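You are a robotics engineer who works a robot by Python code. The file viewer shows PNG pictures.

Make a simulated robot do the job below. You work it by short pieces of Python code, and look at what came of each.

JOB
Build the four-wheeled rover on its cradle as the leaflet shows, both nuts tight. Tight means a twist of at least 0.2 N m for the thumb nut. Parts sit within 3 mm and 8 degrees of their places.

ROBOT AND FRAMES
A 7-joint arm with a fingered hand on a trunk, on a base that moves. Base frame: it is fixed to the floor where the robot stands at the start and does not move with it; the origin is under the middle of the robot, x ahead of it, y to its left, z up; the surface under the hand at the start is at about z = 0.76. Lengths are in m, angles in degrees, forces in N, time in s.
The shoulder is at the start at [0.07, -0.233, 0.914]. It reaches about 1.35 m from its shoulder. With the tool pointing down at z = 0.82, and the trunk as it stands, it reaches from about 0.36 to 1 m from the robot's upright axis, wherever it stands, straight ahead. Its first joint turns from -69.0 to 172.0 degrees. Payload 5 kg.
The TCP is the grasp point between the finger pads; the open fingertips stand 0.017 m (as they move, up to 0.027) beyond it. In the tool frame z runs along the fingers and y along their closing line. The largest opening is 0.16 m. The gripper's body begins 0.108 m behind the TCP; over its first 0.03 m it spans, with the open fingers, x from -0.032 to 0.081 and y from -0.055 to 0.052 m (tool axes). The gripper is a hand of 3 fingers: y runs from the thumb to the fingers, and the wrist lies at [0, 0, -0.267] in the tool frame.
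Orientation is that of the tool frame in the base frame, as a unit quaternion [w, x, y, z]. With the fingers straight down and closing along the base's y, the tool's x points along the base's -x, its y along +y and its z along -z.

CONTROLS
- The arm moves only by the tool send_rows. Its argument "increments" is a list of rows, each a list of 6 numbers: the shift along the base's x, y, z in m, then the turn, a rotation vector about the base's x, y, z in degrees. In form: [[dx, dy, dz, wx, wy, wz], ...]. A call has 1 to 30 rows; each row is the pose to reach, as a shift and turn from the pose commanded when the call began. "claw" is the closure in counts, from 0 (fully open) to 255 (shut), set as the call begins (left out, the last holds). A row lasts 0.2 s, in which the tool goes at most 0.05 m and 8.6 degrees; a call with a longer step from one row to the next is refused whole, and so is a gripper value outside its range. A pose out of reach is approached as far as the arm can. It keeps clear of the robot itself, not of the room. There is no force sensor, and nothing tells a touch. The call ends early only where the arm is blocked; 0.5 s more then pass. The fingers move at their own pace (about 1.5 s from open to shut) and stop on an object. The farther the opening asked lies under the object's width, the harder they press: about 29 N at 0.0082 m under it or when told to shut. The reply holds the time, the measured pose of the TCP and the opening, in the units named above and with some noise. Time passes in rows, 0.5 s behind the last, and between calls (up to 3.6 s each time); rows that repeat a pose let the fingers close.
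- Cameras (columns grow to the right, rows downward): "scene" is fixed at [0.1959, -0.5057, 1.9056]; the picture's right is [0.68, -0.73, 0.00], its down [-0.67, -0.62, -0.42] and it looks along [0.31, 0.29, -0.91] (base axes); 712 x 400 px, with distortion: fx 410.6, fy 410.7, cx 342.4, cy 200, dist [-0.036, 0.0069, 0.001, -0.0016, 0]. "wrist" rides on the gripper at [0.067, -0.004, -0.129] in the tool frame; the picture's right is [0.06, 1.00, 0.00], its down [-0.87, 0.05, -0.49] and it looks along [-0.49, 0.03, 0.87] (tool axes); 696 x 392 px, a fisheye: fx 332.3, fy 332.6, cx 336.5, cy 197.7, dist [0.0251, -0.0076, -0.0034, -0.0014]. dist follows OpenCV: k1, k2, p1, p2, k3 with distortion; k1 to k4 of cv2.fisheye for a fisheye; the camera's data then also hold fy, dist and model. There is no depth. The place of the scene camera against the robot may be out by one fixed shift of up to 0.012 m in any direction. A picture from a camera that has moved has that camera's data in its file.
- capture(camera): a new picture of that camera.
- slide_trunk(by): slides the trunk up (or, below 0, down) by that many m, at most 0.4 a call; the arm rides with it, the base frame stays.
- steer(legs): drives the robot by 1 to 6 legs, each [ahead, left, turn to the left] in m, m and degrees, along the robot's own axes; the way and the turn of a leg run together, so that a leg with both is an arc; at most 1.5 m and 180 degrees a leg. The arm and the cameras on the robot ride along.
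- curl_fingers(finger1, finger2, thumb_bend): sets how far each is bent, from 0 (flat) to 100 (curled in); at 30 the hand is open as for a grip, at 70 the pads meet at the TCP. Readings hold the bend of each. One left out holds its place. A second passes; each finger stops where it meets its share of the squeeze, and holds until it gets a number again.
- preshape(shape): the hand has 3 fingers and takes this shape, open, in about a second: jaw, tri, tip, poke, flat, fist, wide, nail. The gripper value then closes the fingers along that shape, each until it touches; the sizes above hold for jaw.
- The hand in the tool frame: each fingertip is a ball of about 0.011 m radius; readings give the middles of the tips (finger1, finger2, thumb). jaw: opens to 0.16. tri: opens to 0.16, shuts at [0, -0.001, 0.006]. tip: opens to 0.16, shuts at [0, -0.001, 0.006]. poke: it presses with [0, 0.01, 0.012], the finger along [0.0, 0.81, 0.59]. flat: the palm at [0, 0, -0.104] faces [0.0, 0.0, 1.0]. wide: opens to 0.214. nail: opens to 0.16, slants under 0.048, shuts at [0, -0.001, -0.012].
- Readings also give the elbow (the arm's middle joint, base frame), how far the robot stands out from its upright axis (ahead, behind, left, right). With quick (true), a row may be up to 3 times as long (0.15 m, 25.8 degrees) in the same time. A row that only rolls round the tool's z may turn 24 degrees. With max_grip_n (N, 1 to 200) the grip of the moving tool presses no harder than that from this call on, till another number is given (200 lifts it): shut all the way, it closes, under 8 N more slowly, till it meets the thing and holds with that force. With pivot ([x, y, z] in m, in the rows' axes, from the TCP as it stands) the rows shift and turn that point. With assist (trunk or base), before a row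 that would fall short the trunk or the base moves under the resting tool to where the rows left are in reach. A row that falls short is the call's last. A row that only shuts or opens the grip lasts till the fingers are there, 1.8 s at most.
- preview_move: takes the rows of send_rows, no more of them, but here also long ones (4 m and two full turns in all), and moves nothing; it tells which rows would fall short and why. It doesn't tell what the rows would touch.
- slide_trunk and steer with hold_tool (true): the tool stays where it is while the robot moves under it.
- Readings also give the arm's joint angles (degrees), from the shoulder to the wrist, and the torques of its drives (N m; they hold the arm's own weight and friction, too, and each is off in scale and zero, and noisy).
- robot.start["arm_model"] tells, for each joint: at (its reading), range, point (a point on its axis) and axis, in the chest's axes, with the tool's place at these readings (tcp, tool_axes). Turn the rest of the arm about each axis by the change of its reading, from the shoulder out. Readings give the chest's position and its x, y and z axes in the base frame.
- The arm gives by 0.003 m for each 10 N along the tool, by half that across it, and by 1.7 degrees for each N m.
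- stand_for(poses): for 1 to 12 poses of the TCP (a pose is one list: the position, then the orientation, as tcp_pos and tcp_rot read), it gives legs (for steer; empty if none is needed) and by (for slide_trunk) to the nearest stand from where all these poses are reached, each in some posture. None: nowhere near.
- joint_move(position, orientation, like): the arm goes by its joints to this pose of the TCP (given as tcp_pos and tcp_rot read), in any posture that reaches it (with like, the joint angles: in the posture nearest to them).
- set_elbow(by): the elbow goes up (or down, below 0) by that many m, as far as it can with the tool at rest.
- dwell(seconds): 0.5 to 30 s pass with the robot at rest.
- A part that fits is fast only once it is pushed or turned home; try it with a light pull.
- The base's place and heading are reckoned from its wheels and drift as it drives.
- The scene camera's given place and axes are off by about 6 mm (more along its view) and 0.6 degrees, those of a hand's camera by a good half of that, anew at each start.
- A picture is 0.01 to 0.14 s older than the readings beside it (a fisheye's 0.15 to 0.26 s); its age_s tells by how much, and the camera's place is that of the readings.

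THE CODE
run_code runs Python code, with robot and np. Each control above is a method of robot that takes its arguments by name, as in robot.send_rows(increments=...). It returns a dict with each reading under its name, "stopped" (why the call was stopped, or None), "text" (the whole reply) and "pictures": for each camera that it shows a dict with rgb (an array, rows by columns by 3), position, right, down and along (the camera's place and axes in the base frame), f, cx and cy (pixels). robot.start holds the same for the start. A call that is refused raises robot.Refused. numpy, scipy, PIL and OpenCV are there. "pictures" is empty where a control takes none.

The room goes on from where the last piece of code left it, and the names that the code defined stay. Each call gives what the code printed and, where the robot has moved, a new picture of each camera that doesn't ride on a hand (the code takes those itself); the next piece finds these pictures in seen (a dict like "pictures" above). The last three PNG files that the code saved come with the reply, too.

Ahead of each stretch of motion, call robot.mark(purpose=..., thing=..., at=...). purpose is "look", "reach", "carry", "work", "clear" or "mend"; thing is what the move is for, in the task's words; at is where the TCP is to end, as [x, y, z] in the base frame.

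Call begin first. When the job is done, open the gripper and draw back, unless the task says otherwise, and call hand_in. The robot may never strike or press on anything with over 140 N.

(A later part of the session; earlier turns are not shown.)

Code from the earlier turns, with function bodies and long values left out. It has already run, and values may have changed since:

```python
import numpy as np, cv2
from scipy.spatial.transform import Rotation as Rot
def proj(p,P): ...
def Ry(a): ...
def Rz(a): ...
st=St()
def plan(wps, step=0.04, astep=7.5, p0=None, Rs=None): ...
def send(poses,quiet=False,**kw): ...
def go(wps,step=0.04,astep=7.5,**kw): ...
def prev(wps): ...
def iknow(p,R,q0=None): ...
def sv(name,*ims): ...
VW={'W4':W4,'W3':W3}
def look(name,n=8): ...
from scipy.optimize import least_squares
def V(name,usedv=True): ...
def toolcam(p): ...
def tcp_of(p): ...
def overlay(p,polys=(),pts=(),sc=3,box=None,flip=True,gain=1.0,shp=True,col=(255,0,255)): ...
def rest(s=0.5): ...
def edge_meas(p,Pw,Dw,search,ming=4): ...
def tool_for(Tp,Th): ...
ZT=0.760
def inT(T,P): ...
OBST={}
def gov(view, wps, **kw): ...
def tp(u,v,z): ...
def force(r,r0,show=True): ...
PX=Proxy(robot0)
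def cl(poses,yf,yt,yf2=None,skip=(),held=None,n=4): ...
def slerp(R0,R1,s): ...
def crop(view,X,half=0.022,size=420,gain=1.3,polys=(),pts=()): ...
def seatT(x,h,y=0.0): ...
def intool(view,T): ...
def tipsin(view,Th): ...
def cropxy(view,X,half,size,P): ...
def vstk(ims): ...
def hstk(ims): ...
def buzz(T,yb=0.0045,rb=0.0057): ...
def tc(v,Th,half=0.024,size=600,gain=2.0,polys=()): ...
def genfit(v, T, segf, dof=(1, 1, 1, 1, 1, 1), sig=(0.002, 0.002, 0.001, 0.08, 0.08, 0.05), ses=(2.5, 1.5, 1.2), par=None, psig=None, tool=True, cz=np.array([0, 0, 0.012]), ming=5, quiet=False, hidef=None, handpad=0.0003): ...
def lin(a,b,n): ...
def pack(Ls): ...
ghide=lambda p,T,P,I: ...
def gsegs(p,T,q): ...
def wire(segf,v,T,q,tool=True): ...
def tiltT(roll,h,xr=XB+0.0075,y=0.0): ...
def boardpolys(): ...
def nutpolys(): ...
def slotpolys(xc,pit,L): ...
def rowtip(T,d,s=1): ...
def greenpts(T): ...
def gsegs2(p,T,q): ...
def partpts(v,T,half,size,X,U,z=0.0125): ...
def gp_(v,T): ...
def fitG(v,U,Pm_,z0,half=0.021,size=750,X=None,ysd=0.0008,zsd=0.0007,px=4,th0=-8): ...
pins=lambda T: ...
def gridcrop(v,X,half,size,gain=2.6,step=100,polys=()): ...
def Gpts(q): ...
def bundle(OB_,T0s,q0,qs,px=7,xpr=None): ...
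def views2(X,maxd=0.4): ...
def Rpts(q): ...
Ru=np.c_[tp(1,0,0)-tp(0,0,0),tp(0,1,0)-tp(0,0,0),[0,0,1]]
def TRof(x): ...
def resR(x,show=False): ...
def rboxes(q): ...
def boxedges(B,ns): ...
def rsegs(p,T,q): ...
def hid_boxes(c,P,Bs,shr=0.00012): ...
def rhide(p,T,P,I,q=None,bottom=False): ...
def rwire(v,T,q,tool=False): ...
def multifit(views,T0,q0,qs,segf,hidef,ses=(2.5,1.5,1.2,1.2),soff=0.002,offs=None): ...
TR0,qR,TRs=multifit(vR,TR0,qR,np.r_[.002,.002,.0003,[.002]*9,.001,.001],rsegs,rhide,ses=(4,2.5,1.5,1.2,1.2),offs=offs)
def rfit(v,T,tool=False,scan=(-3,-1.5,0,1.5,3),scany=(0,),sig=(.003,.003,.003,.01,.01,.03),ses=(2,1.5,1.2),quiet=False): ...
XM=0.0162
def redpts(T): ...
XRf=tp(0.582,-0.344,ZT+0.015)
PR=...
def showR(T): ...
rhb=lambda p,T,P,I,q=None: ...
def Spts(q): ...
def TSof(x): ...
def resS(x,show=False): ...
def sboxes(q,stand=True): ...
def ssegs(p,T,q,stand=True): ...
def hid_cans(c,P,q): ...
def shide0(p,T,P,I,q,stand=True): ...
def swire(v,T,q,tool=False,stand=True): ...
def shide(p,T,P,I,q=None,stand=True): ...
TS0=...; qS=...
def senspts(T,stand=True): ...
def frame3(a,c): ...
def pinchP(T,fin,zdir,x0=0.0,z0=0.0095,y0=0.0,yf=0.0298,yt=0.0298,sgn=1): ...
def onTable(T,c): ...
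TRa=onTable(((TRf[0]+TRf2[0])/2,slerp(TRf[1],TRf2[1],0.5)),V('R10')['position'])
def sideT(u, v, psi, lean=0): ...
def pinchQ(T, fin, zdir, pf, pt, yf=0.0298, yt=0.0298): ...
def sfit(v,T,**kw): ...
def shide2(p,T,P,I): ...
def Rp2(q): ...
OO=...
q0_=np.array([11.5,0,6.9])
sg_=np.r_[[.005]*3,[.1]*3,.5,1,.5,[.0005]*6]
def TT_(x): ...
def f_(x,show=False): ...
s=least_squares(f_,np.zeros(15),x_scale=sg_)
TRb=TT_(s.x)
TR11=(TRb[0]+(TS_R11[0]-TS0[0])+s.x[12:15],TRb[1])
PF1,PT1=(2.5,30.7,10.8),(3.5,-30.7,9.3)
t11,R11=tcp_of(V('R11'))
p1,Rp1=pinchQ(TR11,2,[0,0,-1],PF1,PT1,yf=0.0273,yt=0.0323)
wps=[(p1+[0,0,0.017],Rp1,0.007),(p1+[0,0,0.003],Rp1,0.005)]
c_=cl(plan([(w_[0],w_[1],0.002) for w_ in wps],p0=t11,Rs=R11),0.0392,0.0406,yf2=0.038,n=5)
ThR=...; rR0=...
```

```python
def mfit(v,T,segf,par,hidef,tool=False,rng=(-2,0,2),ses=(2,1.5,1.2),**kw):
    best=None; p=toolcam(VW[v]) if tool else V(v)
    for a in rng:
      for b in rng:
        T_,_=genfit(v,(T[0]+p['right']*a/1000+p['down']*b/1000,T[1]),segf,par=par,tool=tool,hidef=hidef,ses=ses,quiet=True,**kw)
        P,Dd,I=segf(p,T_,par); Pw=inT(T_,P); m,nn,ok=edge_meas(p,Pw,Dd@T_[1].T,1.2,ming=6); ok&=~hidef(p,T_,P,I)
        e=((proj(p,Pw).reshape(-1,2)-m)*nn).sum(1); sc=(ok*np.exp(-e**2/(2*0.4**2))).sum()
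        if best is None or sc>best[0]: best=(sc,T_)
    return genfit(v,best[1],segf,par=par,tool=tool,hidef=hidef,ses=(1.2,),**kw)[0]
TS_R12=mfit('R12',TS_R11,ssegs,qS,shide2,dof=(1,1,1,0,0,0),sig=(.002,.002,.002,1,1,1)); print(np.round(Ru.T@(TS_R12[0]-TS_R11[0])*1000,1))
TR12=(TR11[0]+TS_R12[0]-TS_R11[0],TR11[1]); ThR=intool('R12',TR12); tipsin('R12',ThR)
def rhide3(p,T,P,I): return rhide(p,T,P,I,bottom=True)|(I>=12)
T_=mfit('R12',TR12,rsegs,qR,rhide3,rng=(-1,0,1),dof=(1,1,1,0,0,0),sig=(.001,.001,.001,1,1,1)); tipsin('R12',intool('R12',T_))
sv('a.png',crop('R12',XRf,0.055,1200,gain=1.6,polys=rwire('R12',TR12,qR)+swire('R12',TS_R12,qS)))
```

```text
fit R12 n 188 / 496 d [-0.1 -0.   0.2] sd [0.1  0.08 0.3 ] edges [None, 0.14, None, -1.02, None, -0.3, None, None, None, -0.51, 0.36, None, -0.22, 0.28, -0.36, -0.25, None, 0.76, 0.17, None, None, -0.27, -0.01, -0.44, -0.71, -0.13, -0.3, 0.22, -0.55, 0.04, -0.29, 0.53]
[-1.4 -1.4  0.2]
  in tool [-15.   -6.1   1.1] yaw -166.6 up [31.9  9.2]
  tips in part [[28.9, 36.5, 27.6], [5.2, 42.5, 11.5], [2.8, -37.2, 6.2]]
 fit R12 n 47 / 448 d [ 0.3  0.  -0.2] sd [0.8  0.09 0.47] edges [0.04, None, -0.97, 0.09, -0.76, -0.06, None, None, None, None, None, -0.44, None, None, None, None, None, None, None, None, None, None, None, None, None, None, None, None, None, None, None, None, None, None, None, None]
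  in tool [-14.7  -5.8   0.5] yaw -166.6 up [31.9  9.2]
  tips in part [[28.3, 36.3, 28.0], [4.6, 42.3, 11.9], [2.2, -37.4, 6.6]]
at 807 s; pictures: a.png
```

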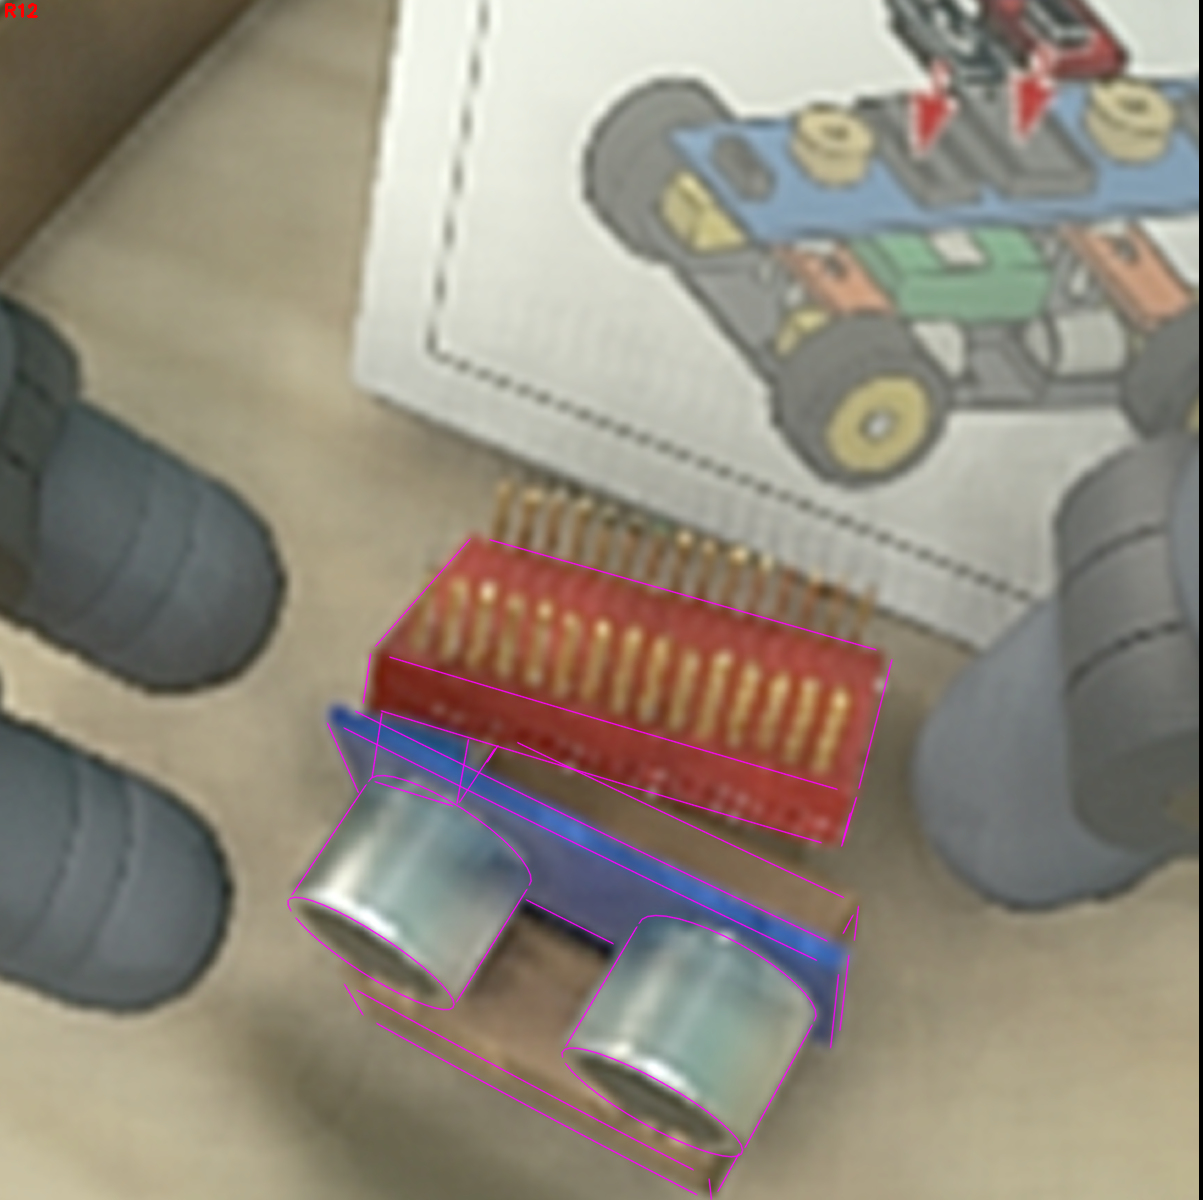

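```python
t12,R12=tcp_of(V('R12')); TR12=((TR12[0]+T_[0])/2,TR12[1]); ThR=intool('R12',TR12)
cl2=np.array([[-.015,.0273,.0058],[0,-.0323,.0053]]); print('closed now',np.round((cl2-ThR[0])@ThR[1]*1000,1))
p1,Rp1=pinchQ(TR12,2,R12[:,2],PF1,PT1,yf=0.0273,yt=0.0323); d_=p1-t12; print(np.round(Ru.T@d_*1000,1),np.round(np.degrees(Rot.from_matrix(Rp1@R12.T).as_rotvec()),1))
d_[:2]*=0.7
go([(st.p+d_,None,0.0015)]); rest(); look('R13',n=12); force(st.last,rR0); print(st.last['fingertips'])
t13,R13=tcp_of(V('R13'))
TS_R13=mfit('R13',TS_R12,ssegs,qS,shide2,dof=(1,1,1,0,0,0),sig=(.002,.002,.002,1,1,1)); TR13=(TR12[0]+TS_R13[0]-TS_R12[0],TR12[1]); ThR=intool('R13',TR13); print('closed now',np.round((cl2-ThR[0])@ThR[1]*1000,1))
sv('a.png',crop('R13',XRf,0.055,1200,gain=1.6,polys=rwire('R13',TR13,qR))[300:1050])
```

```text
in tool [-14.8  -6.    0.8] yaw -166.6 up [31.9  9.2]
closed now [[  3.3  32.1   9.4]
 [  4.2 -29.3   7.7]]
[-0.  -1.3 -1.8] [ 0.1  0.  -0.1]
t 807.4 tcp [0.625, -0.2368, 0.7827] err mm [ 1.3  0.2 -1.9] deg [-0.3  0.2  0.1] gap 0.0558 stopped None
  F(chassis axes) [-0.1  0.1 -0.3] resid [-0.02  0.47  0.06  0.11  0.03  0.02 -0.02]
[[0.0143, 0.0392, 0.0061], [-0.0149, 0.0379, 0.0065], [-0.0001, -0.0406, 0.0054]]
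 fit R13 n 199 / 496 d [-0.1 -0.1  0.3] sd [0.1  0.08 0.29] edges [0.51, -0.17, 0.93, None, None, 0.17, None, None, None, -0.53, 0.34, -0.64, None, 0.15, -0.9, -0.3, None, 0.29, None, None, None, -0.2, 0.02, -0.31, -0.24, 0.35, -0.29, 0.39, -0.39, 0.25, -0.22, 0.29]
  in tool [-16.1  -4.   -0.7] yaw -166.7 up [31.9  9.3]
closed now [[  3.   29.9  10.9]
 [  4.  -31.5   9.2]]
at 808 s; pictures: scene, a.png
```

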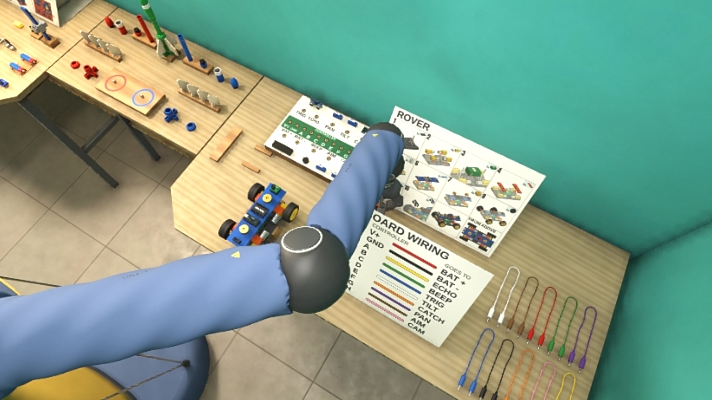

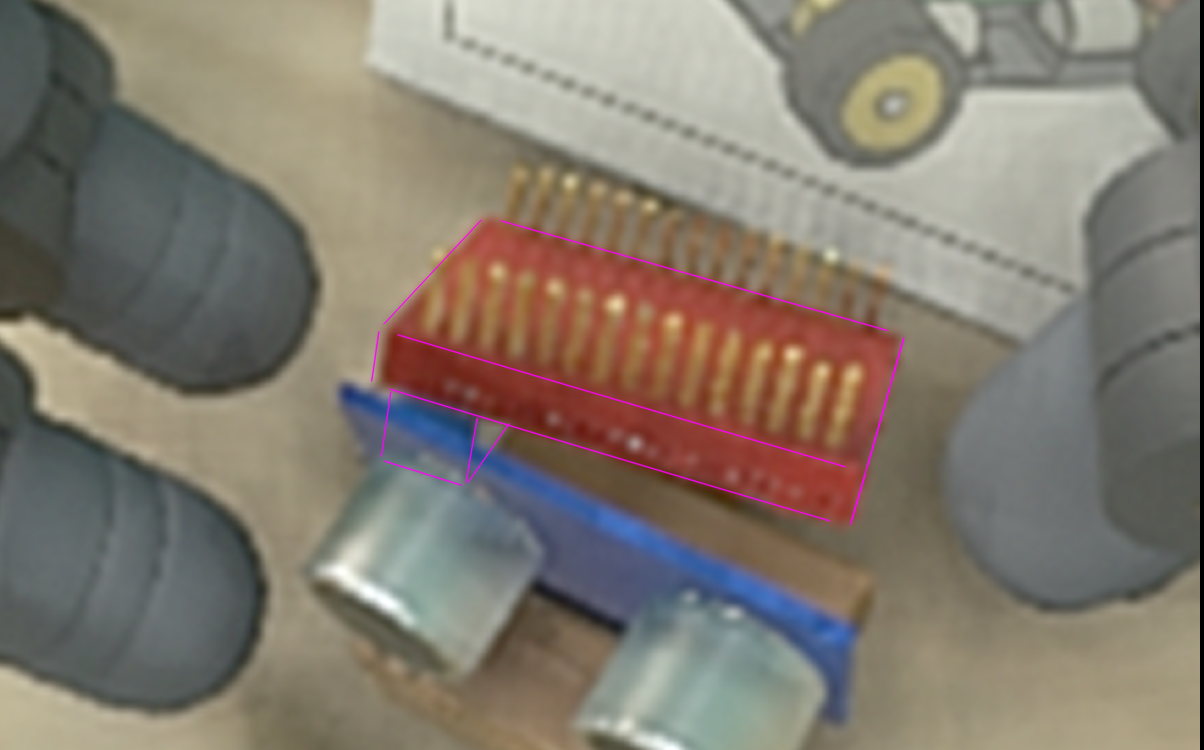

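```python
send([(st.p.copy(),st.R.copy())],quiet=True,max_grip_n=12)
r=PX.curl_fingers(finger2=64,thumb_bend=63); st.last=r; print(r['fingertips'],r['bend']); rest(0.5); look('R14',n=12); force(st.last,rR0); print(st.last['fingertips'],st.last['bend'])
ThR13=ThR
sv('a.png',hstk([tc(v,ThR13,half=0.04,size=750,gain=1.6,polys=rwire(v,ThR13,qR,True)) for v in('R13','R14')]))
```

```text
[[0.0143, 0.0392, 0.0061], [-0.0145, 0.0322, 0.0082], [0.0, -0.0258, 0.005]] [56.0, 59.0, 63.0]
  F(chassis axes) [-1.1  0.5 -0.5] resid [-0.25  0.54  0.22  0.06  0.03  0.02  0.  ]
[[0.0143, 0.0392, 0.0061], [-0.0153, 0.0334, 0.0077], [-0.0002, -0.024, 0.0041]] [56.0, 58.0, 63.0]
at 810 s; pictures: scene, a.png
```

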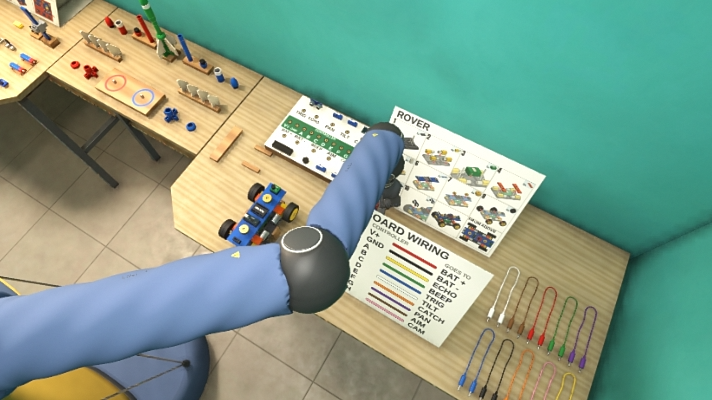

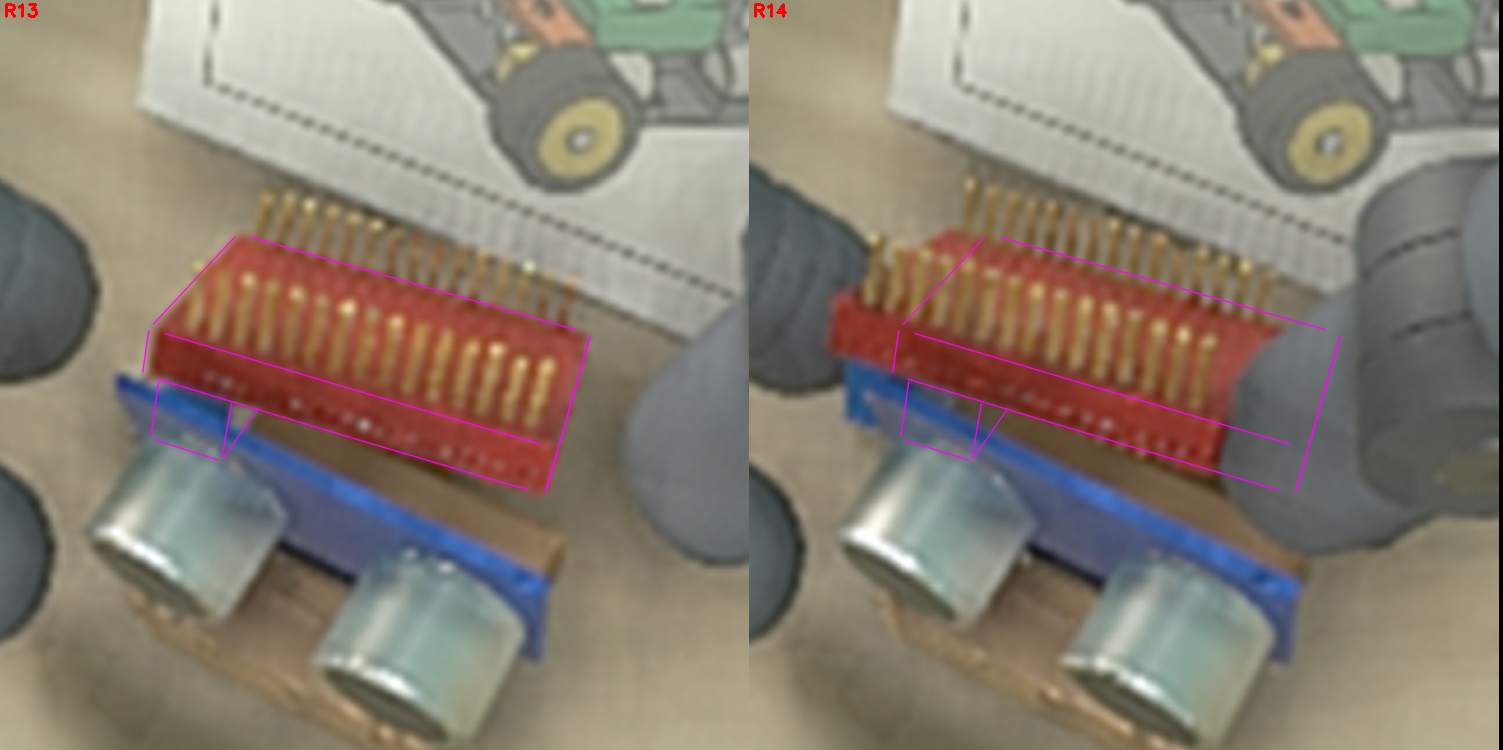

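```python
rR0=st.last
go([(st.p+Ru@[0.0012,0,0.003],None,0.001),(st.p+Ru@[0.003,0,0.012],None,0.003)]); rest(); look('R15',n=12); force(st.last,rR0); print(st.last['fingertips'],st.last['bend'])
def tgrid(v,Th,half=0.03,size=1200,gain=1.8,polys=()):
    t,Rv_=tcp_of(V(v)); st.gc=(v,t+Rv_@(Th[0]+Th[1]@[0,0,.012]),half,size); return gridcrop(v,st.gc[1],half,size,gain=gain,polys=[inT((t,Rv_),q) for q in polys])
ThR14=(ThR13[0]+ThR13[1]@[0,0.0075,0],ThR13[1])
sv('a.png',tgrid('R15',ThR14,half=0.035))
```

```text
t 811.8 tcp [0.63, -0.2363, 0.7953] err mm [ 3.4  0.1 -1.3] deg [-0.3  0.2  0.1] gap 0.0486 stopped None
  F(chassis axes) [ 1.1 -0.2  0.2] resid [ 0.11 -0.85 -0.01  0.04 -0.06 -0.08 -0.  ]
[[0.0143, 0.0392, 0.0061], [-0.0153, 0.0334, 0.0077], [-0.0002, -0.0232, 0.0043]] [56.0, 58.0, 63.0]
at 812 s; pictures: scene, a.png
```

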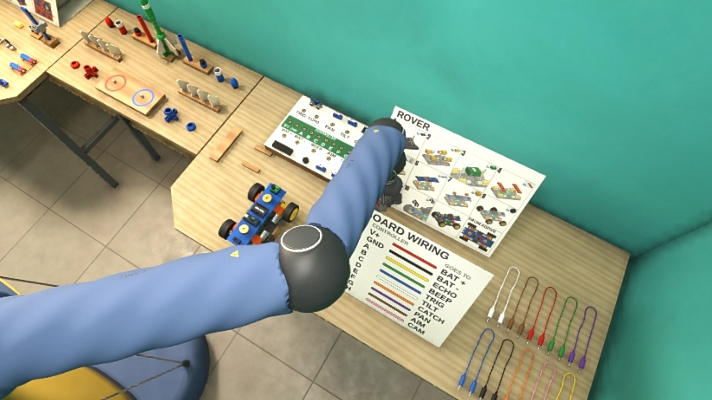

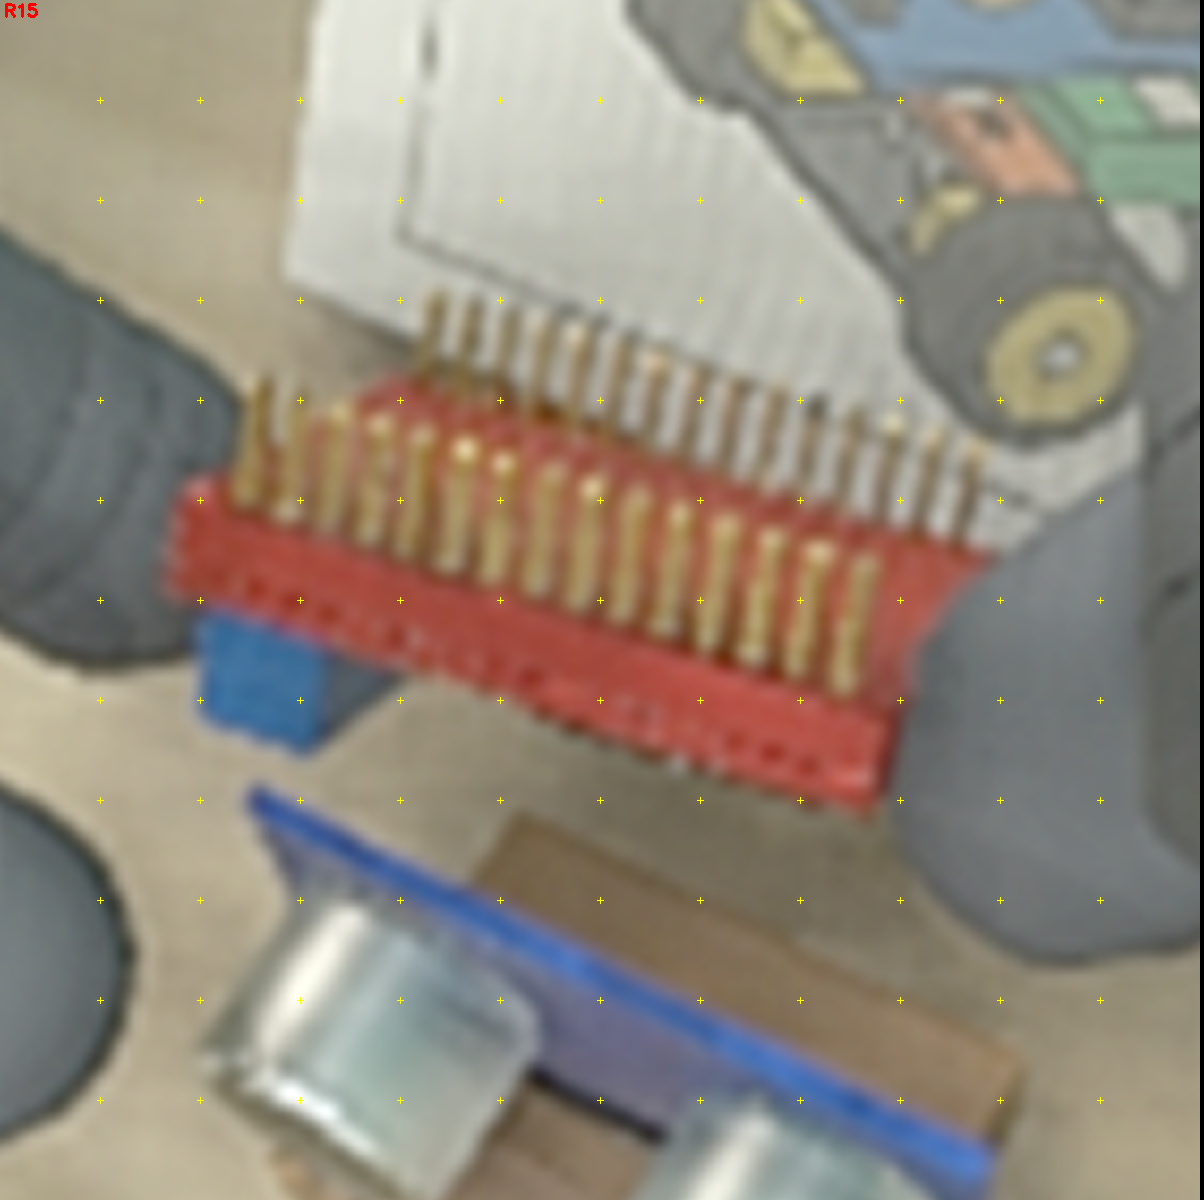

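```python
PP2=Rp2([11.45,-0.3,6.9]); PP2['tpm']=np.array([11,12,21])/1000; PP2['tmm']=np.array([-11,12,21])/1000
for a,sa in(('m',-9.75),('p',2.8)):
    for b,sb in(('m',-15.75),('p',1.85)): PP2['h'+a+b]=np.array([sa,sb,18])/1000
def pnpR(U,Th0,sd=6):
    v,X,half,size=st.gc; t,Rv_=tcp_of(V(v)); P=np.array([PP2[k] for k in U]); Uu=np.array(list(U.values()),float)
    TT=lambda x:(Th0[0]+x[:3],Rot.from_rotvec(x[3:]).as_matrix()@Th0[1])
    s=least_squares(lambda x:(cropxy(v,X,half,size,inT((t,Rv_),inT(TT(x),P)))-Uu).ravel()/sd,np.zeros(6),x_scale=[.001]*3+[.02]*3)
    print(np.round(s.fun*sd).astype(int).reshape(-1,2).tolist(),np.round(np.sqrt(np.diag(np.linalg.inv(s.jac.T@s.jac)))*1000,1)); return TT(s.x)
ThR15=pnpR(dict(bpp=(183,487),spp=(163,597),bpm=(893,708),spm=(872,815),bmp=(395,375),p1=(262,372),p2=(868,555),q1=(243,505),q2=(845,692),p3=(438,293),p4=(977,445),tpp=(198,715),tpm=(308,757)),ThR14)
tipsin('R15',ThR15); t15,R15=tcp_of(V('R15')); showR((t15+R15@ThR15[0],R15@ThR15[1]))
# the tips' own outlines against the reported middles
def ballpoly(c,r,p):
    d=c-p['position']; L=np.linalg.norm(d); d/=L; a=np.cross(d,[0,1,0]); a/=np.linalg.norm(a); b=np.cross(d,a); an=np.linspace(0,2*np.pi,50)
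    return c-d*r*r/L+r*np.sqrt(1-r*r/L/L)*(np.outer(np.cos(an),a)+np.outer(np.sin(an),b))
pt_=toolcam(VW['R15']); bl=[ballpoly(np.array(c),r,pt_) for c,r in zip(VW['R15']['rd']['fingertips'],(.0105,.0105,.0115))]
sv('a.png',tgrid('R15',ThR15,half=0.05,polys=rwire('R15',ThR15,qR,True)+bl)[200:1050])
```

```text
[[-8, 12], [3, -14], [-3, 11], [-1, -8], [-1, 4], [-1, 8], [4, 3], [4, -3], [1, -8], [-1, 0], [6, -1], [-6, -1], [4, -2]] [ 0.4  0.1  0.8 10.  10.2  6.1]
  tips in part [[29.0, 24.5, 30.2], [5.2, 28.2, 12.0], [1.8, -30.3, 11.2]]
origin [ 0.5838 -0.3442  0.7959] axes(u,v,z) x [-0.757 -0.115  0.643] y [-0.16   0.987 -0.012] z [-0.633 -0.112 -0.766]
{'tmp': [575.6, -325.6, 12.5], 'tmm': [576.9, -333.5, 12.6], 'tpp': [559.0, -328.1, 26.6], 'tpm': [560.3, -336.0, 26.7], 'hmm': [582.3, -360.7, 16.0], 'hpm': [572.8, -362.1, 24.1], 'spm': [569.0, -367.9, 35.9], 'spp': [562.2, -326.4, 35.4], 'smm': [590.2, -364.7, 17.9], 'endP': [574.4, -324.6, 28.3], 'endM': [581.1, -366.0, 28.8]}
at 812 s; pictures: a.png
```

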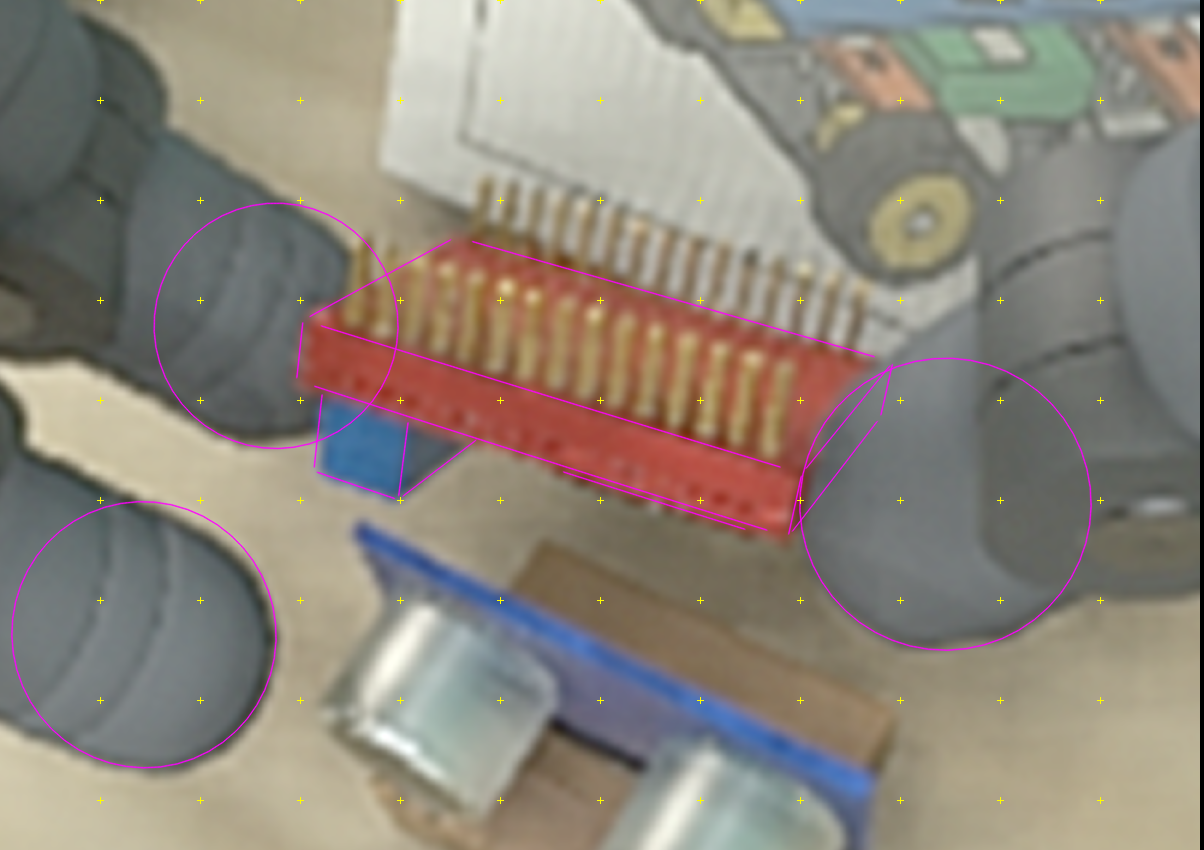

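```python
import io,contextlib
def pv(wps):
    with contextlib.redirect_stdout(io.StringIO()): r=prev(wps)
    return r['text'].split('\nfingertips')[0]
def sideT(u,v,psi,phi=90):   # on its -x side; phi from upright
    R_=Ru@Rz(psi)@Ry(-phi); return (tp(u,v,ZT)-R_@[-0.014,0,0.012 if phi>=90 else 0.007],R_)
def zd(psi,d): return Ru@Rz(psi)@[np.sin(np.radians(d)),0,-np.cos(np.radians(d))]
PF2,PT2=(0,30.0,9.5),(0,-30.0,9.5)
for u_,v_,psi in ((0.275,0.075,0),(0.275,0.075,10),(0.275,0.075,20),(0.29,0.075,30),(0.30,0.09,45)):
    Ts_=sideT(u_,v_,psi); p2,Rp2=tool_for(Ts_,ThR15); W=[(tp(0.55,-0.28,0.84),R15),(tp(0.45,0.04,0.86),slerp(R15,Rp2,0.5)),(p2,Rp2)]
    for d in (-20,10,40,55,65,70,75): W.append(pinchQ(Ts_,1,zd(psi,d),PF2,PT2))
    print(u_,v_,psi,pv(W))
```

```text
0.275 0.075 0 would fall short: row 10 (row 10: joint 3, 6 at its end (1 is at the shoulder); short by 0.001 m and 4.0 degrees; another posture of the arm reaches the last pose; with assist the robot looks for a place from which the rows are in reach)
0.275 0.075 10 would fall short: row 7 (row 7: the arm can't take that pose from this posture; short by 0.002 m and 14.0 degrees; another posture of the arm reaches the last pose; with assist the robot looks for a place from which the rows are in reach)
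0.275 0.075 20 every row is in reach
0.29 0.075 30 every row is in reach
0.3 0.09 45 every row is in reach
at 812 s; pictures: scene
```

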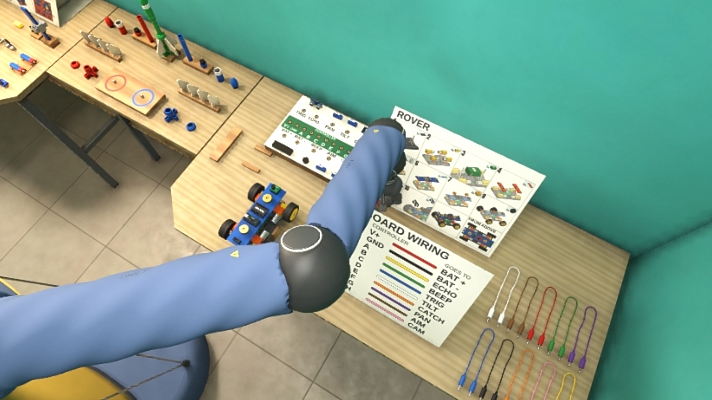

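```python
TOP=np.array([tp(u,v,z) for u in np.arange(0.205,0.47,0.003) for v in np.arange(-0.12,0.235,0.003) if v<0.125+(u-0.205)*1.1+0.005 for z in ([ZT] if u>0.206 else np.arange(ZT-0.06,ZT+1e-6,0.003))])
def clT(poses,yf,yt,yf2=None,skip=(),held=None,n=4):
    OBST['top']=TOP
    try: return cl(poses,yf,yt,yf2=yf2,skip=tuple(skip)+('table',),held=held,n=n)
    finally: OBST.pop('top')
OBST.pop('red',None)
for u_,v_,psi in ((0.275,0.095,22),(0.28,0.10,28)):
    Ts_=sideT(u_,v_,psi); p2,Rp2=tool_for(Ts_,ThR15); W=[(tp(0.55,-0.28,0.84),R15),(tp(0.45,0.04,0.86),slerp(R15,Rp2,0.5)),(p2,Rp2)]
    print('place',clT([(p2,Rp2)],0.039,0.032,yf2=0.04))
    for d in (-20,10,40,55,65,72):
        W.append(pinchQ(Ts_,1,zd(psi,d),PF2,PT2)); print(' d',d,clT([W[-1]],0.038,0.038,yf2=0.05,n=3))
    Th2=(W[-1][1].T@(Ts_[0]-W[-1][0]),W[-1][1].T@Ts_[1]); p4,Rp4=tool_for(seatT(XM,0.01),Th2)
    W+=[(W[-1][0]+[0,0,0.06],slerp(W[-1][1],Rp4,0.2)),(tp(0.32,0.03,0.89),slerp(W[-1][1],Rp4,0.6)),(p4,Rp4),(p4-[0,0,0.025],Rp4)]
    print(u_,v_,psi,pv(W))
```

```text
place [('top', 1.6, 'thtip'), ('wRL', 66.9, 'thprox'), ('wFL', 77.9, 'thprox'), ('cradle', 78.3, 'thprox')]
 d -20 [('top', -7.8, 'f2tip'), ('wFL', 58.4, 'thprox'), ('cradle', 76.8, 'thprox')]
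 d 10 [('top', 2.4, 'thtip'), ('wFL', 44.4, 'thprox'), ('motNL', 60.9, 'thprox')]
 d 40 [('top', 1.5, 'thtip'), ('wFL', 35.0, 'thprox'), ('motNL', 49.3, 'thprox')]
 d 55 [('top', 1.1, 'thtip'), ('wFL', 31.8, 'thprox'), ('motNL', 48.6, 'thprox')]
 d 65 [('top', 0.8, 'thtip'), ('wFL', 30.8, 'thprox'), ('motNL', 50.6, 'thprox')]
 d 72 [('top', 0.7, 'thtip'), ('wFL', 31.2, 'thprox'), ('motNL', 53.1, 'thprox')]
0.275 0.095 22 every row is in reach
place [('top', 1.6, 'thtip'), ('wRL', 76.8, 'thprox'), ('rest', 77.3, 'palm'), ('wFL', 89.3, 'thmid')]
 d -20 [('top', -7.7, 'f2tip'), ('wFL', 70.0, 'thprox'), ('wRL', 80.9, 'thprox')]
 d 10 [('top', 2.4, 'thtip'), ('wFL', 50.7, 'thprox'), ('motNL', 69.5, 'thprox')]
 d 40 [('top', 1.4, 'thtip'), ('wFL', 38.5, 'thprox'), ('motNL', 52.5, 'thprox')]
 d 55 [('top', 1.1, 'thtip'), ('wFL', 34.5, 'thprox'), ('motNL', 49.3, 'thprox')]
 d 65 [('top', 0.9, 'thtip'), ('wFL', 32.7, 'thprox'), ('motNL', 50.0, 'thprox')]
 d 72 [('top', 0.8, 'thtip'), ('wFL', 32.3, 'thprox'), ('motNL', 51.9, 'thprox')]
0.28 0.1 28 every row is in reach
at 812 s; pictures: scene
```

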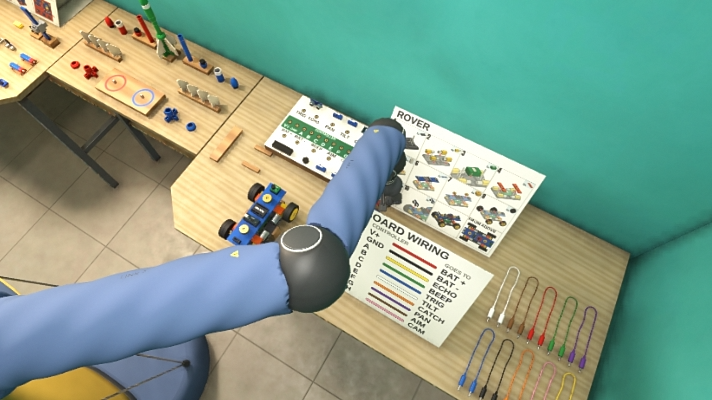

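```python
PSI=26; Ts_=sideT(0.28,0.098,PSI); p2,Rp2=tool_for(Ts_,ThR15); heldR=redpts(ThR15)
wps=[(t15+Ru@[0.002,0.006,0.016],None,0.01),(tp(0.565,-0.295,0.838),None,0.022),(tp(0.525,-0.215,0.865),slerp(R15,Rp2,0.05),0.03),(tp(0.515,-0.08,0.872),slerp(R15,Rp2,0.25),0.035),(tp(0.47,0.03,0.855),slerp(R15,Rp2,0.5),0.035),(tp(0.36,0.09,0.82),slerp(R15,Rp2,0.82),0.035),(p2+Ru@[0.012,0,0.02],Rp2,0.03),(p2+[0,0,0.007],Rp2,0.01)]
Pp=plan([(w_[0],w_[1],0.004) for w_ in wps],p0=t15,Rs=R15,astep=2)
c_=cl(Pp,0.039,0.024,yf2=0.033,n=6,held=heldR); print(c_)
q_=None; ac=[]
for p_,R_ in Pp[::12]+[Pp[-1]]:
    q_,ok,a_=iknow(p_,R_,q_); ac.append((bool(ok),float(a_)))
print(ac,q_,len(plan(wps,p0=t15,Rs=R15)))
if c_[0][1]>3 and min(a for o,a in ac)>0.02 and 'every row is in reach' in pv(wps):
    PX.mark(purpose='mend',thing='red motor driver module, set on its side to turn it over',at=p2.tolist())
    gov('R15',wps); rest(); look('R16',n=12); rR0=st.last; print(st.last['fingertips'],st.last['joint angles'])
    sv('a.png',overlay(V('R16'),[],sc=2,gain=1.2)); sv('b.png',tgrid('R16',ThR15,half=0.035,polys=rwire('R16',ThR15,qR,True)))
```

```text
[('sensor', 4.7, 'held'), ('table', 7.0, 'held'), ('leaflet', 19.8, 'held'), ('card', 20.1, 'cam'), ('testboard', 23.2, 'held'), ('pcb', 32.1, 'f1tip')]
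[(True, 0.063), (True, 0.062), (True, 0.057), (True, 0.054), (True, 0.073), (True, 0.115), (True, 0.161), (True, 0.181), (True, 0.178), (True, 0.176), (True, 0.192), (True, 0.212), (True, 0.234), (True, 0.261), (True, 0.28)] [  93.    6. -142.   83.  -73.   49.   22.] 26
t 817.9 tcp [0.2625, 0.1458, 0.7936] err mm [ 2.7  0.7 -0.6] deg [0.3 0.1 0.1] gap 0.0485 stopped None
[[0.0143, 0.0392, 0.0061], [-0.015, 0.034, 0.0085], [-0.0002, -0.0232, 0.0043]] [92.1, 7.3, -139.8, 83.5, -74.8, 47.7, 21.2]
at 818 s; pictures: scene, a.png, b.png
```

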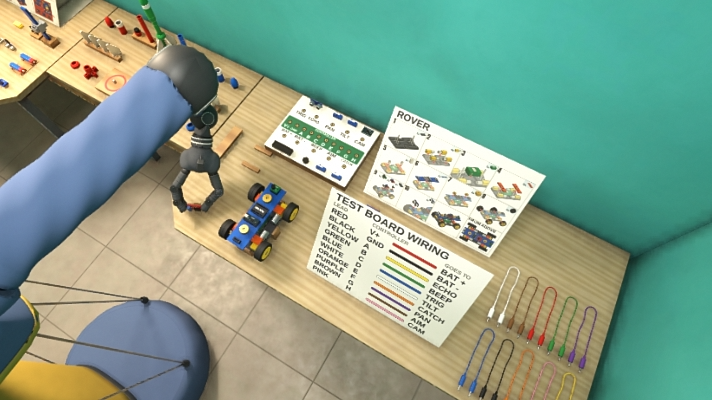

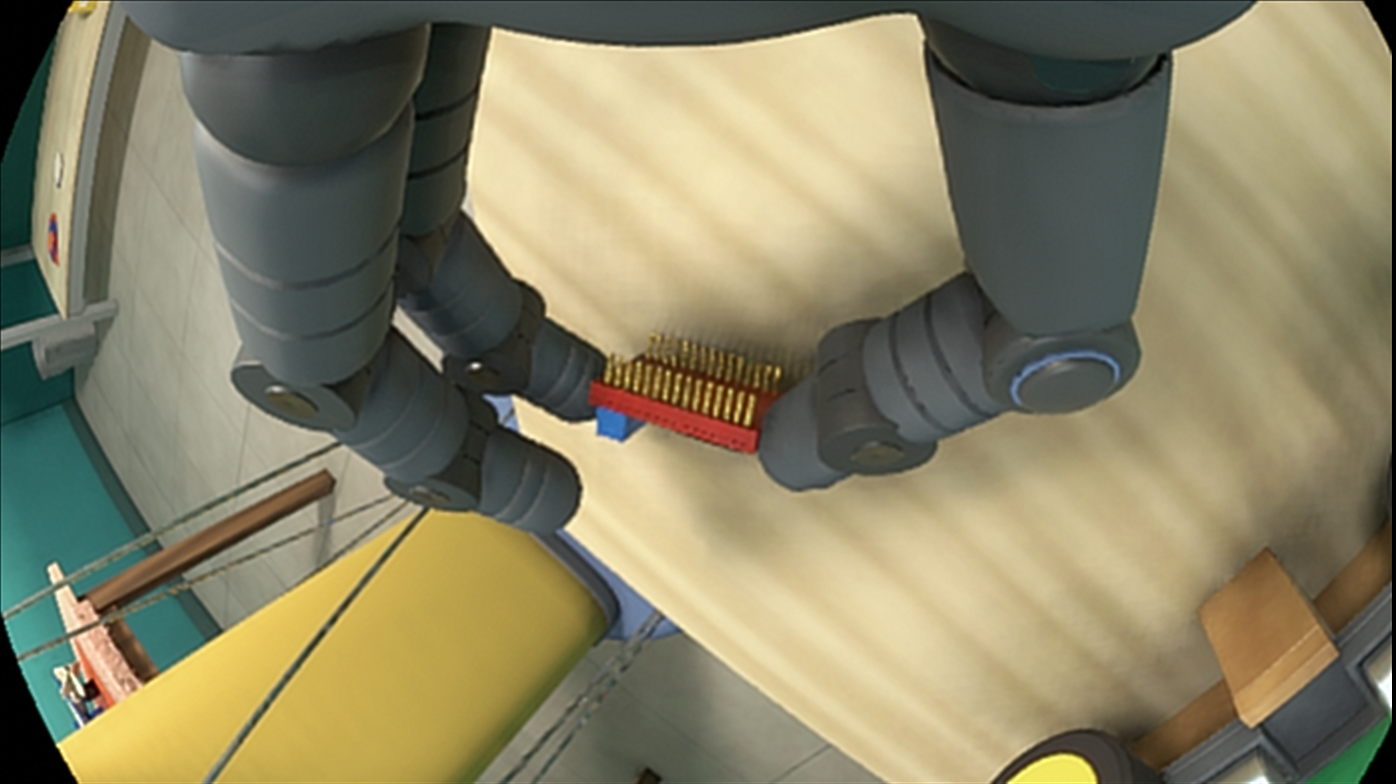

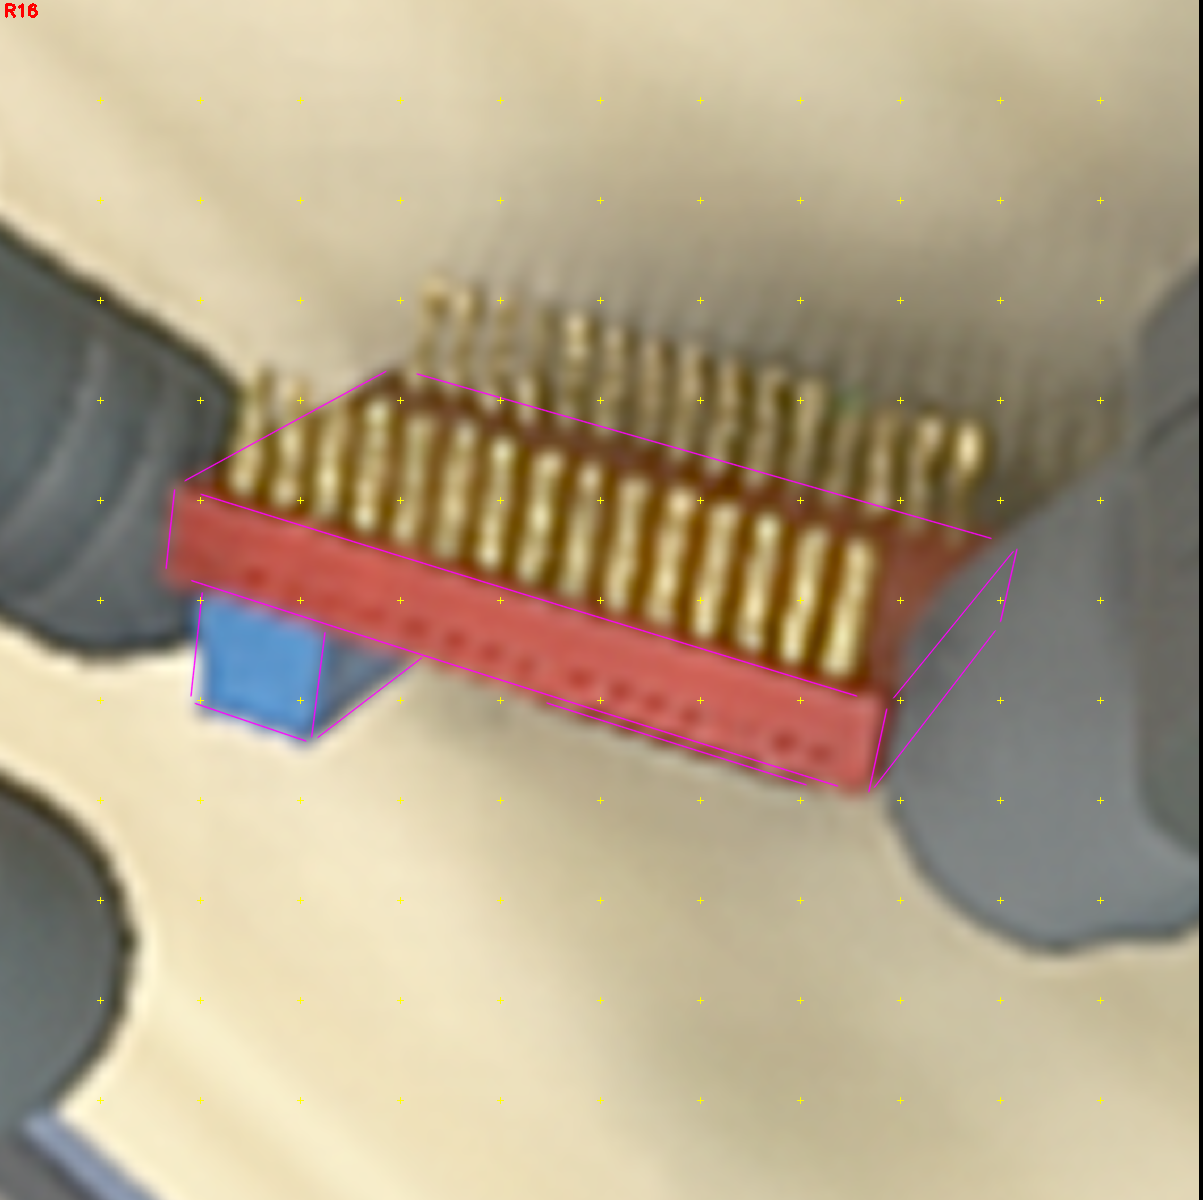

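```python
t16,R16=tcp_of(V('R16')); Tn=(t16+R16@ThR15[0],R16@ThR15[1]); showR(Tn)
low=(redpts(Tn)[:,2].min()-ZT); print(low)
p0_=st.p.copy(); go([(p0_+[0,0,-(low-0.002)],None,0.002)],quiet=True); rR0=st.last; p0_=st.p.copy()
for k in range(1,7):
    go([(p0_+[0,0,-0.0009*k],None)],quiet=True); F_=force(st.last,rR0)
    if F_[2]<-1.3: break
look('R17',n=10); print(st.last['fingertips'])
sv('b.png',tgrid('R17',ThR15,half=0.035,polys=rwire('R17',ThR15,qR,True)))
```

```text
origin [0.2928 0.1063 0.7816] axes(u,v,z) x [-0.    -0.009  1.   ] y [-0.437  0.9    0.008] z [-0.9   -0.437 -0.004]
{'tmp': [265.2, 115.2, 10.7], 'tmm': [268.7, 108.0, 10.7], 'tpp': [265.2, 115.0, 32.7], 'tpm': [268.7, 107.8, 32.7], 'hmm': [283.5, 84.4, 11.7], 'hpm': [283.5, 84.2, 24.2], 'spm': [291.2, 82.0, 35.4], 'spp': [272.8, 119.8, 35.8], 'smm': [291.2, 82.3, 7.4], 'endP': [275.1, 121.0, 21.8], 'endM': [293.4, 83.3, 21.4]}
0.007381606857418843
  F(chassis axes) [-0.  -0.2  0.4] resid [ 0.01  0.35 -0.42 -0.25  0.04  0.08 -0.06]
  F(chassis axes) [-0.4 -0.2 -0.2] resid [ 0.19  0.28 -0.3  -0.07  0.04  0.05 -0.05]
  F(chassis axes) [-0.6  0.1 -2.4] resid [-0.2  -0.11 -0.59 -0.42  0.02  0.09 -0.04]
[[0.0143, 0.0392, 0.0061], [-0.015, 0.034, 0.0085], [-0.0003, -0.0219, 0.0025]]
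at 821 s; pictures: scene, b.png
```

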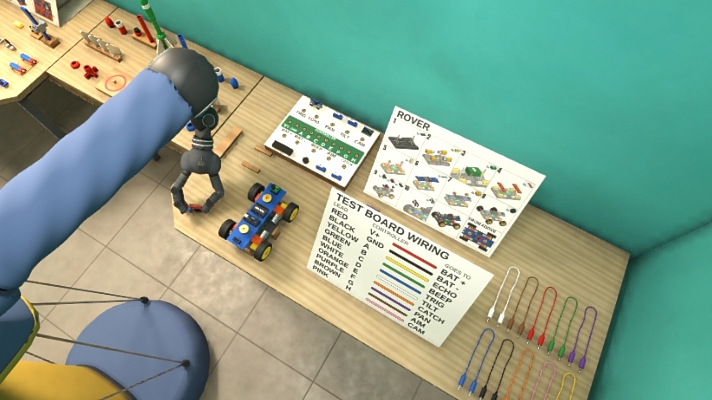

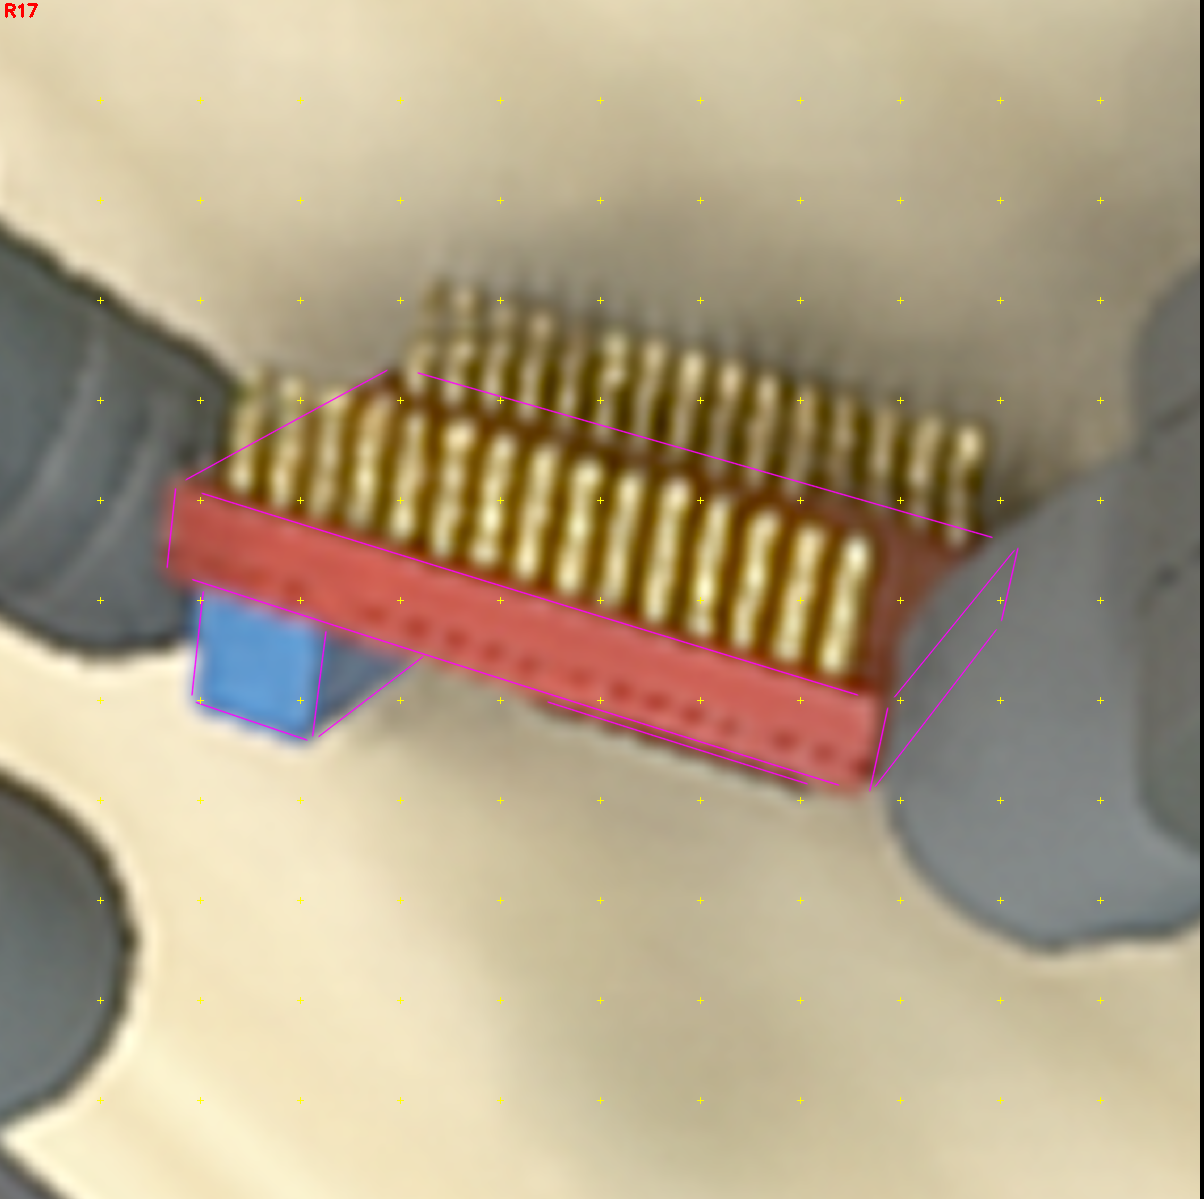

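```python
r=PX.curl_fingers(finger2=54,thumb_bend=59); st.last=r; print(r['fingertips'],r['bend']); look('R18',n=12); force(r,rR0)
sv('b.png',tgrid('R18',ThR15,half=0.035,polys=rwire('R18',ThR15,qR,True)))
```

```text
[[0.0143, 0.0392, 0.0061], [-0.0145, 0.0418, 0.0063], [-0.0002, -0.032, 0.0041]] [56.0, 54.0, 60.0]
  F(chassis axes) [ 1.2 -2.7 -7.8] resid [-0.08  0.18 -0.62 -0.4   0.04  0.11 -0.11]
at 822 s; pictures: scene, b.png
```

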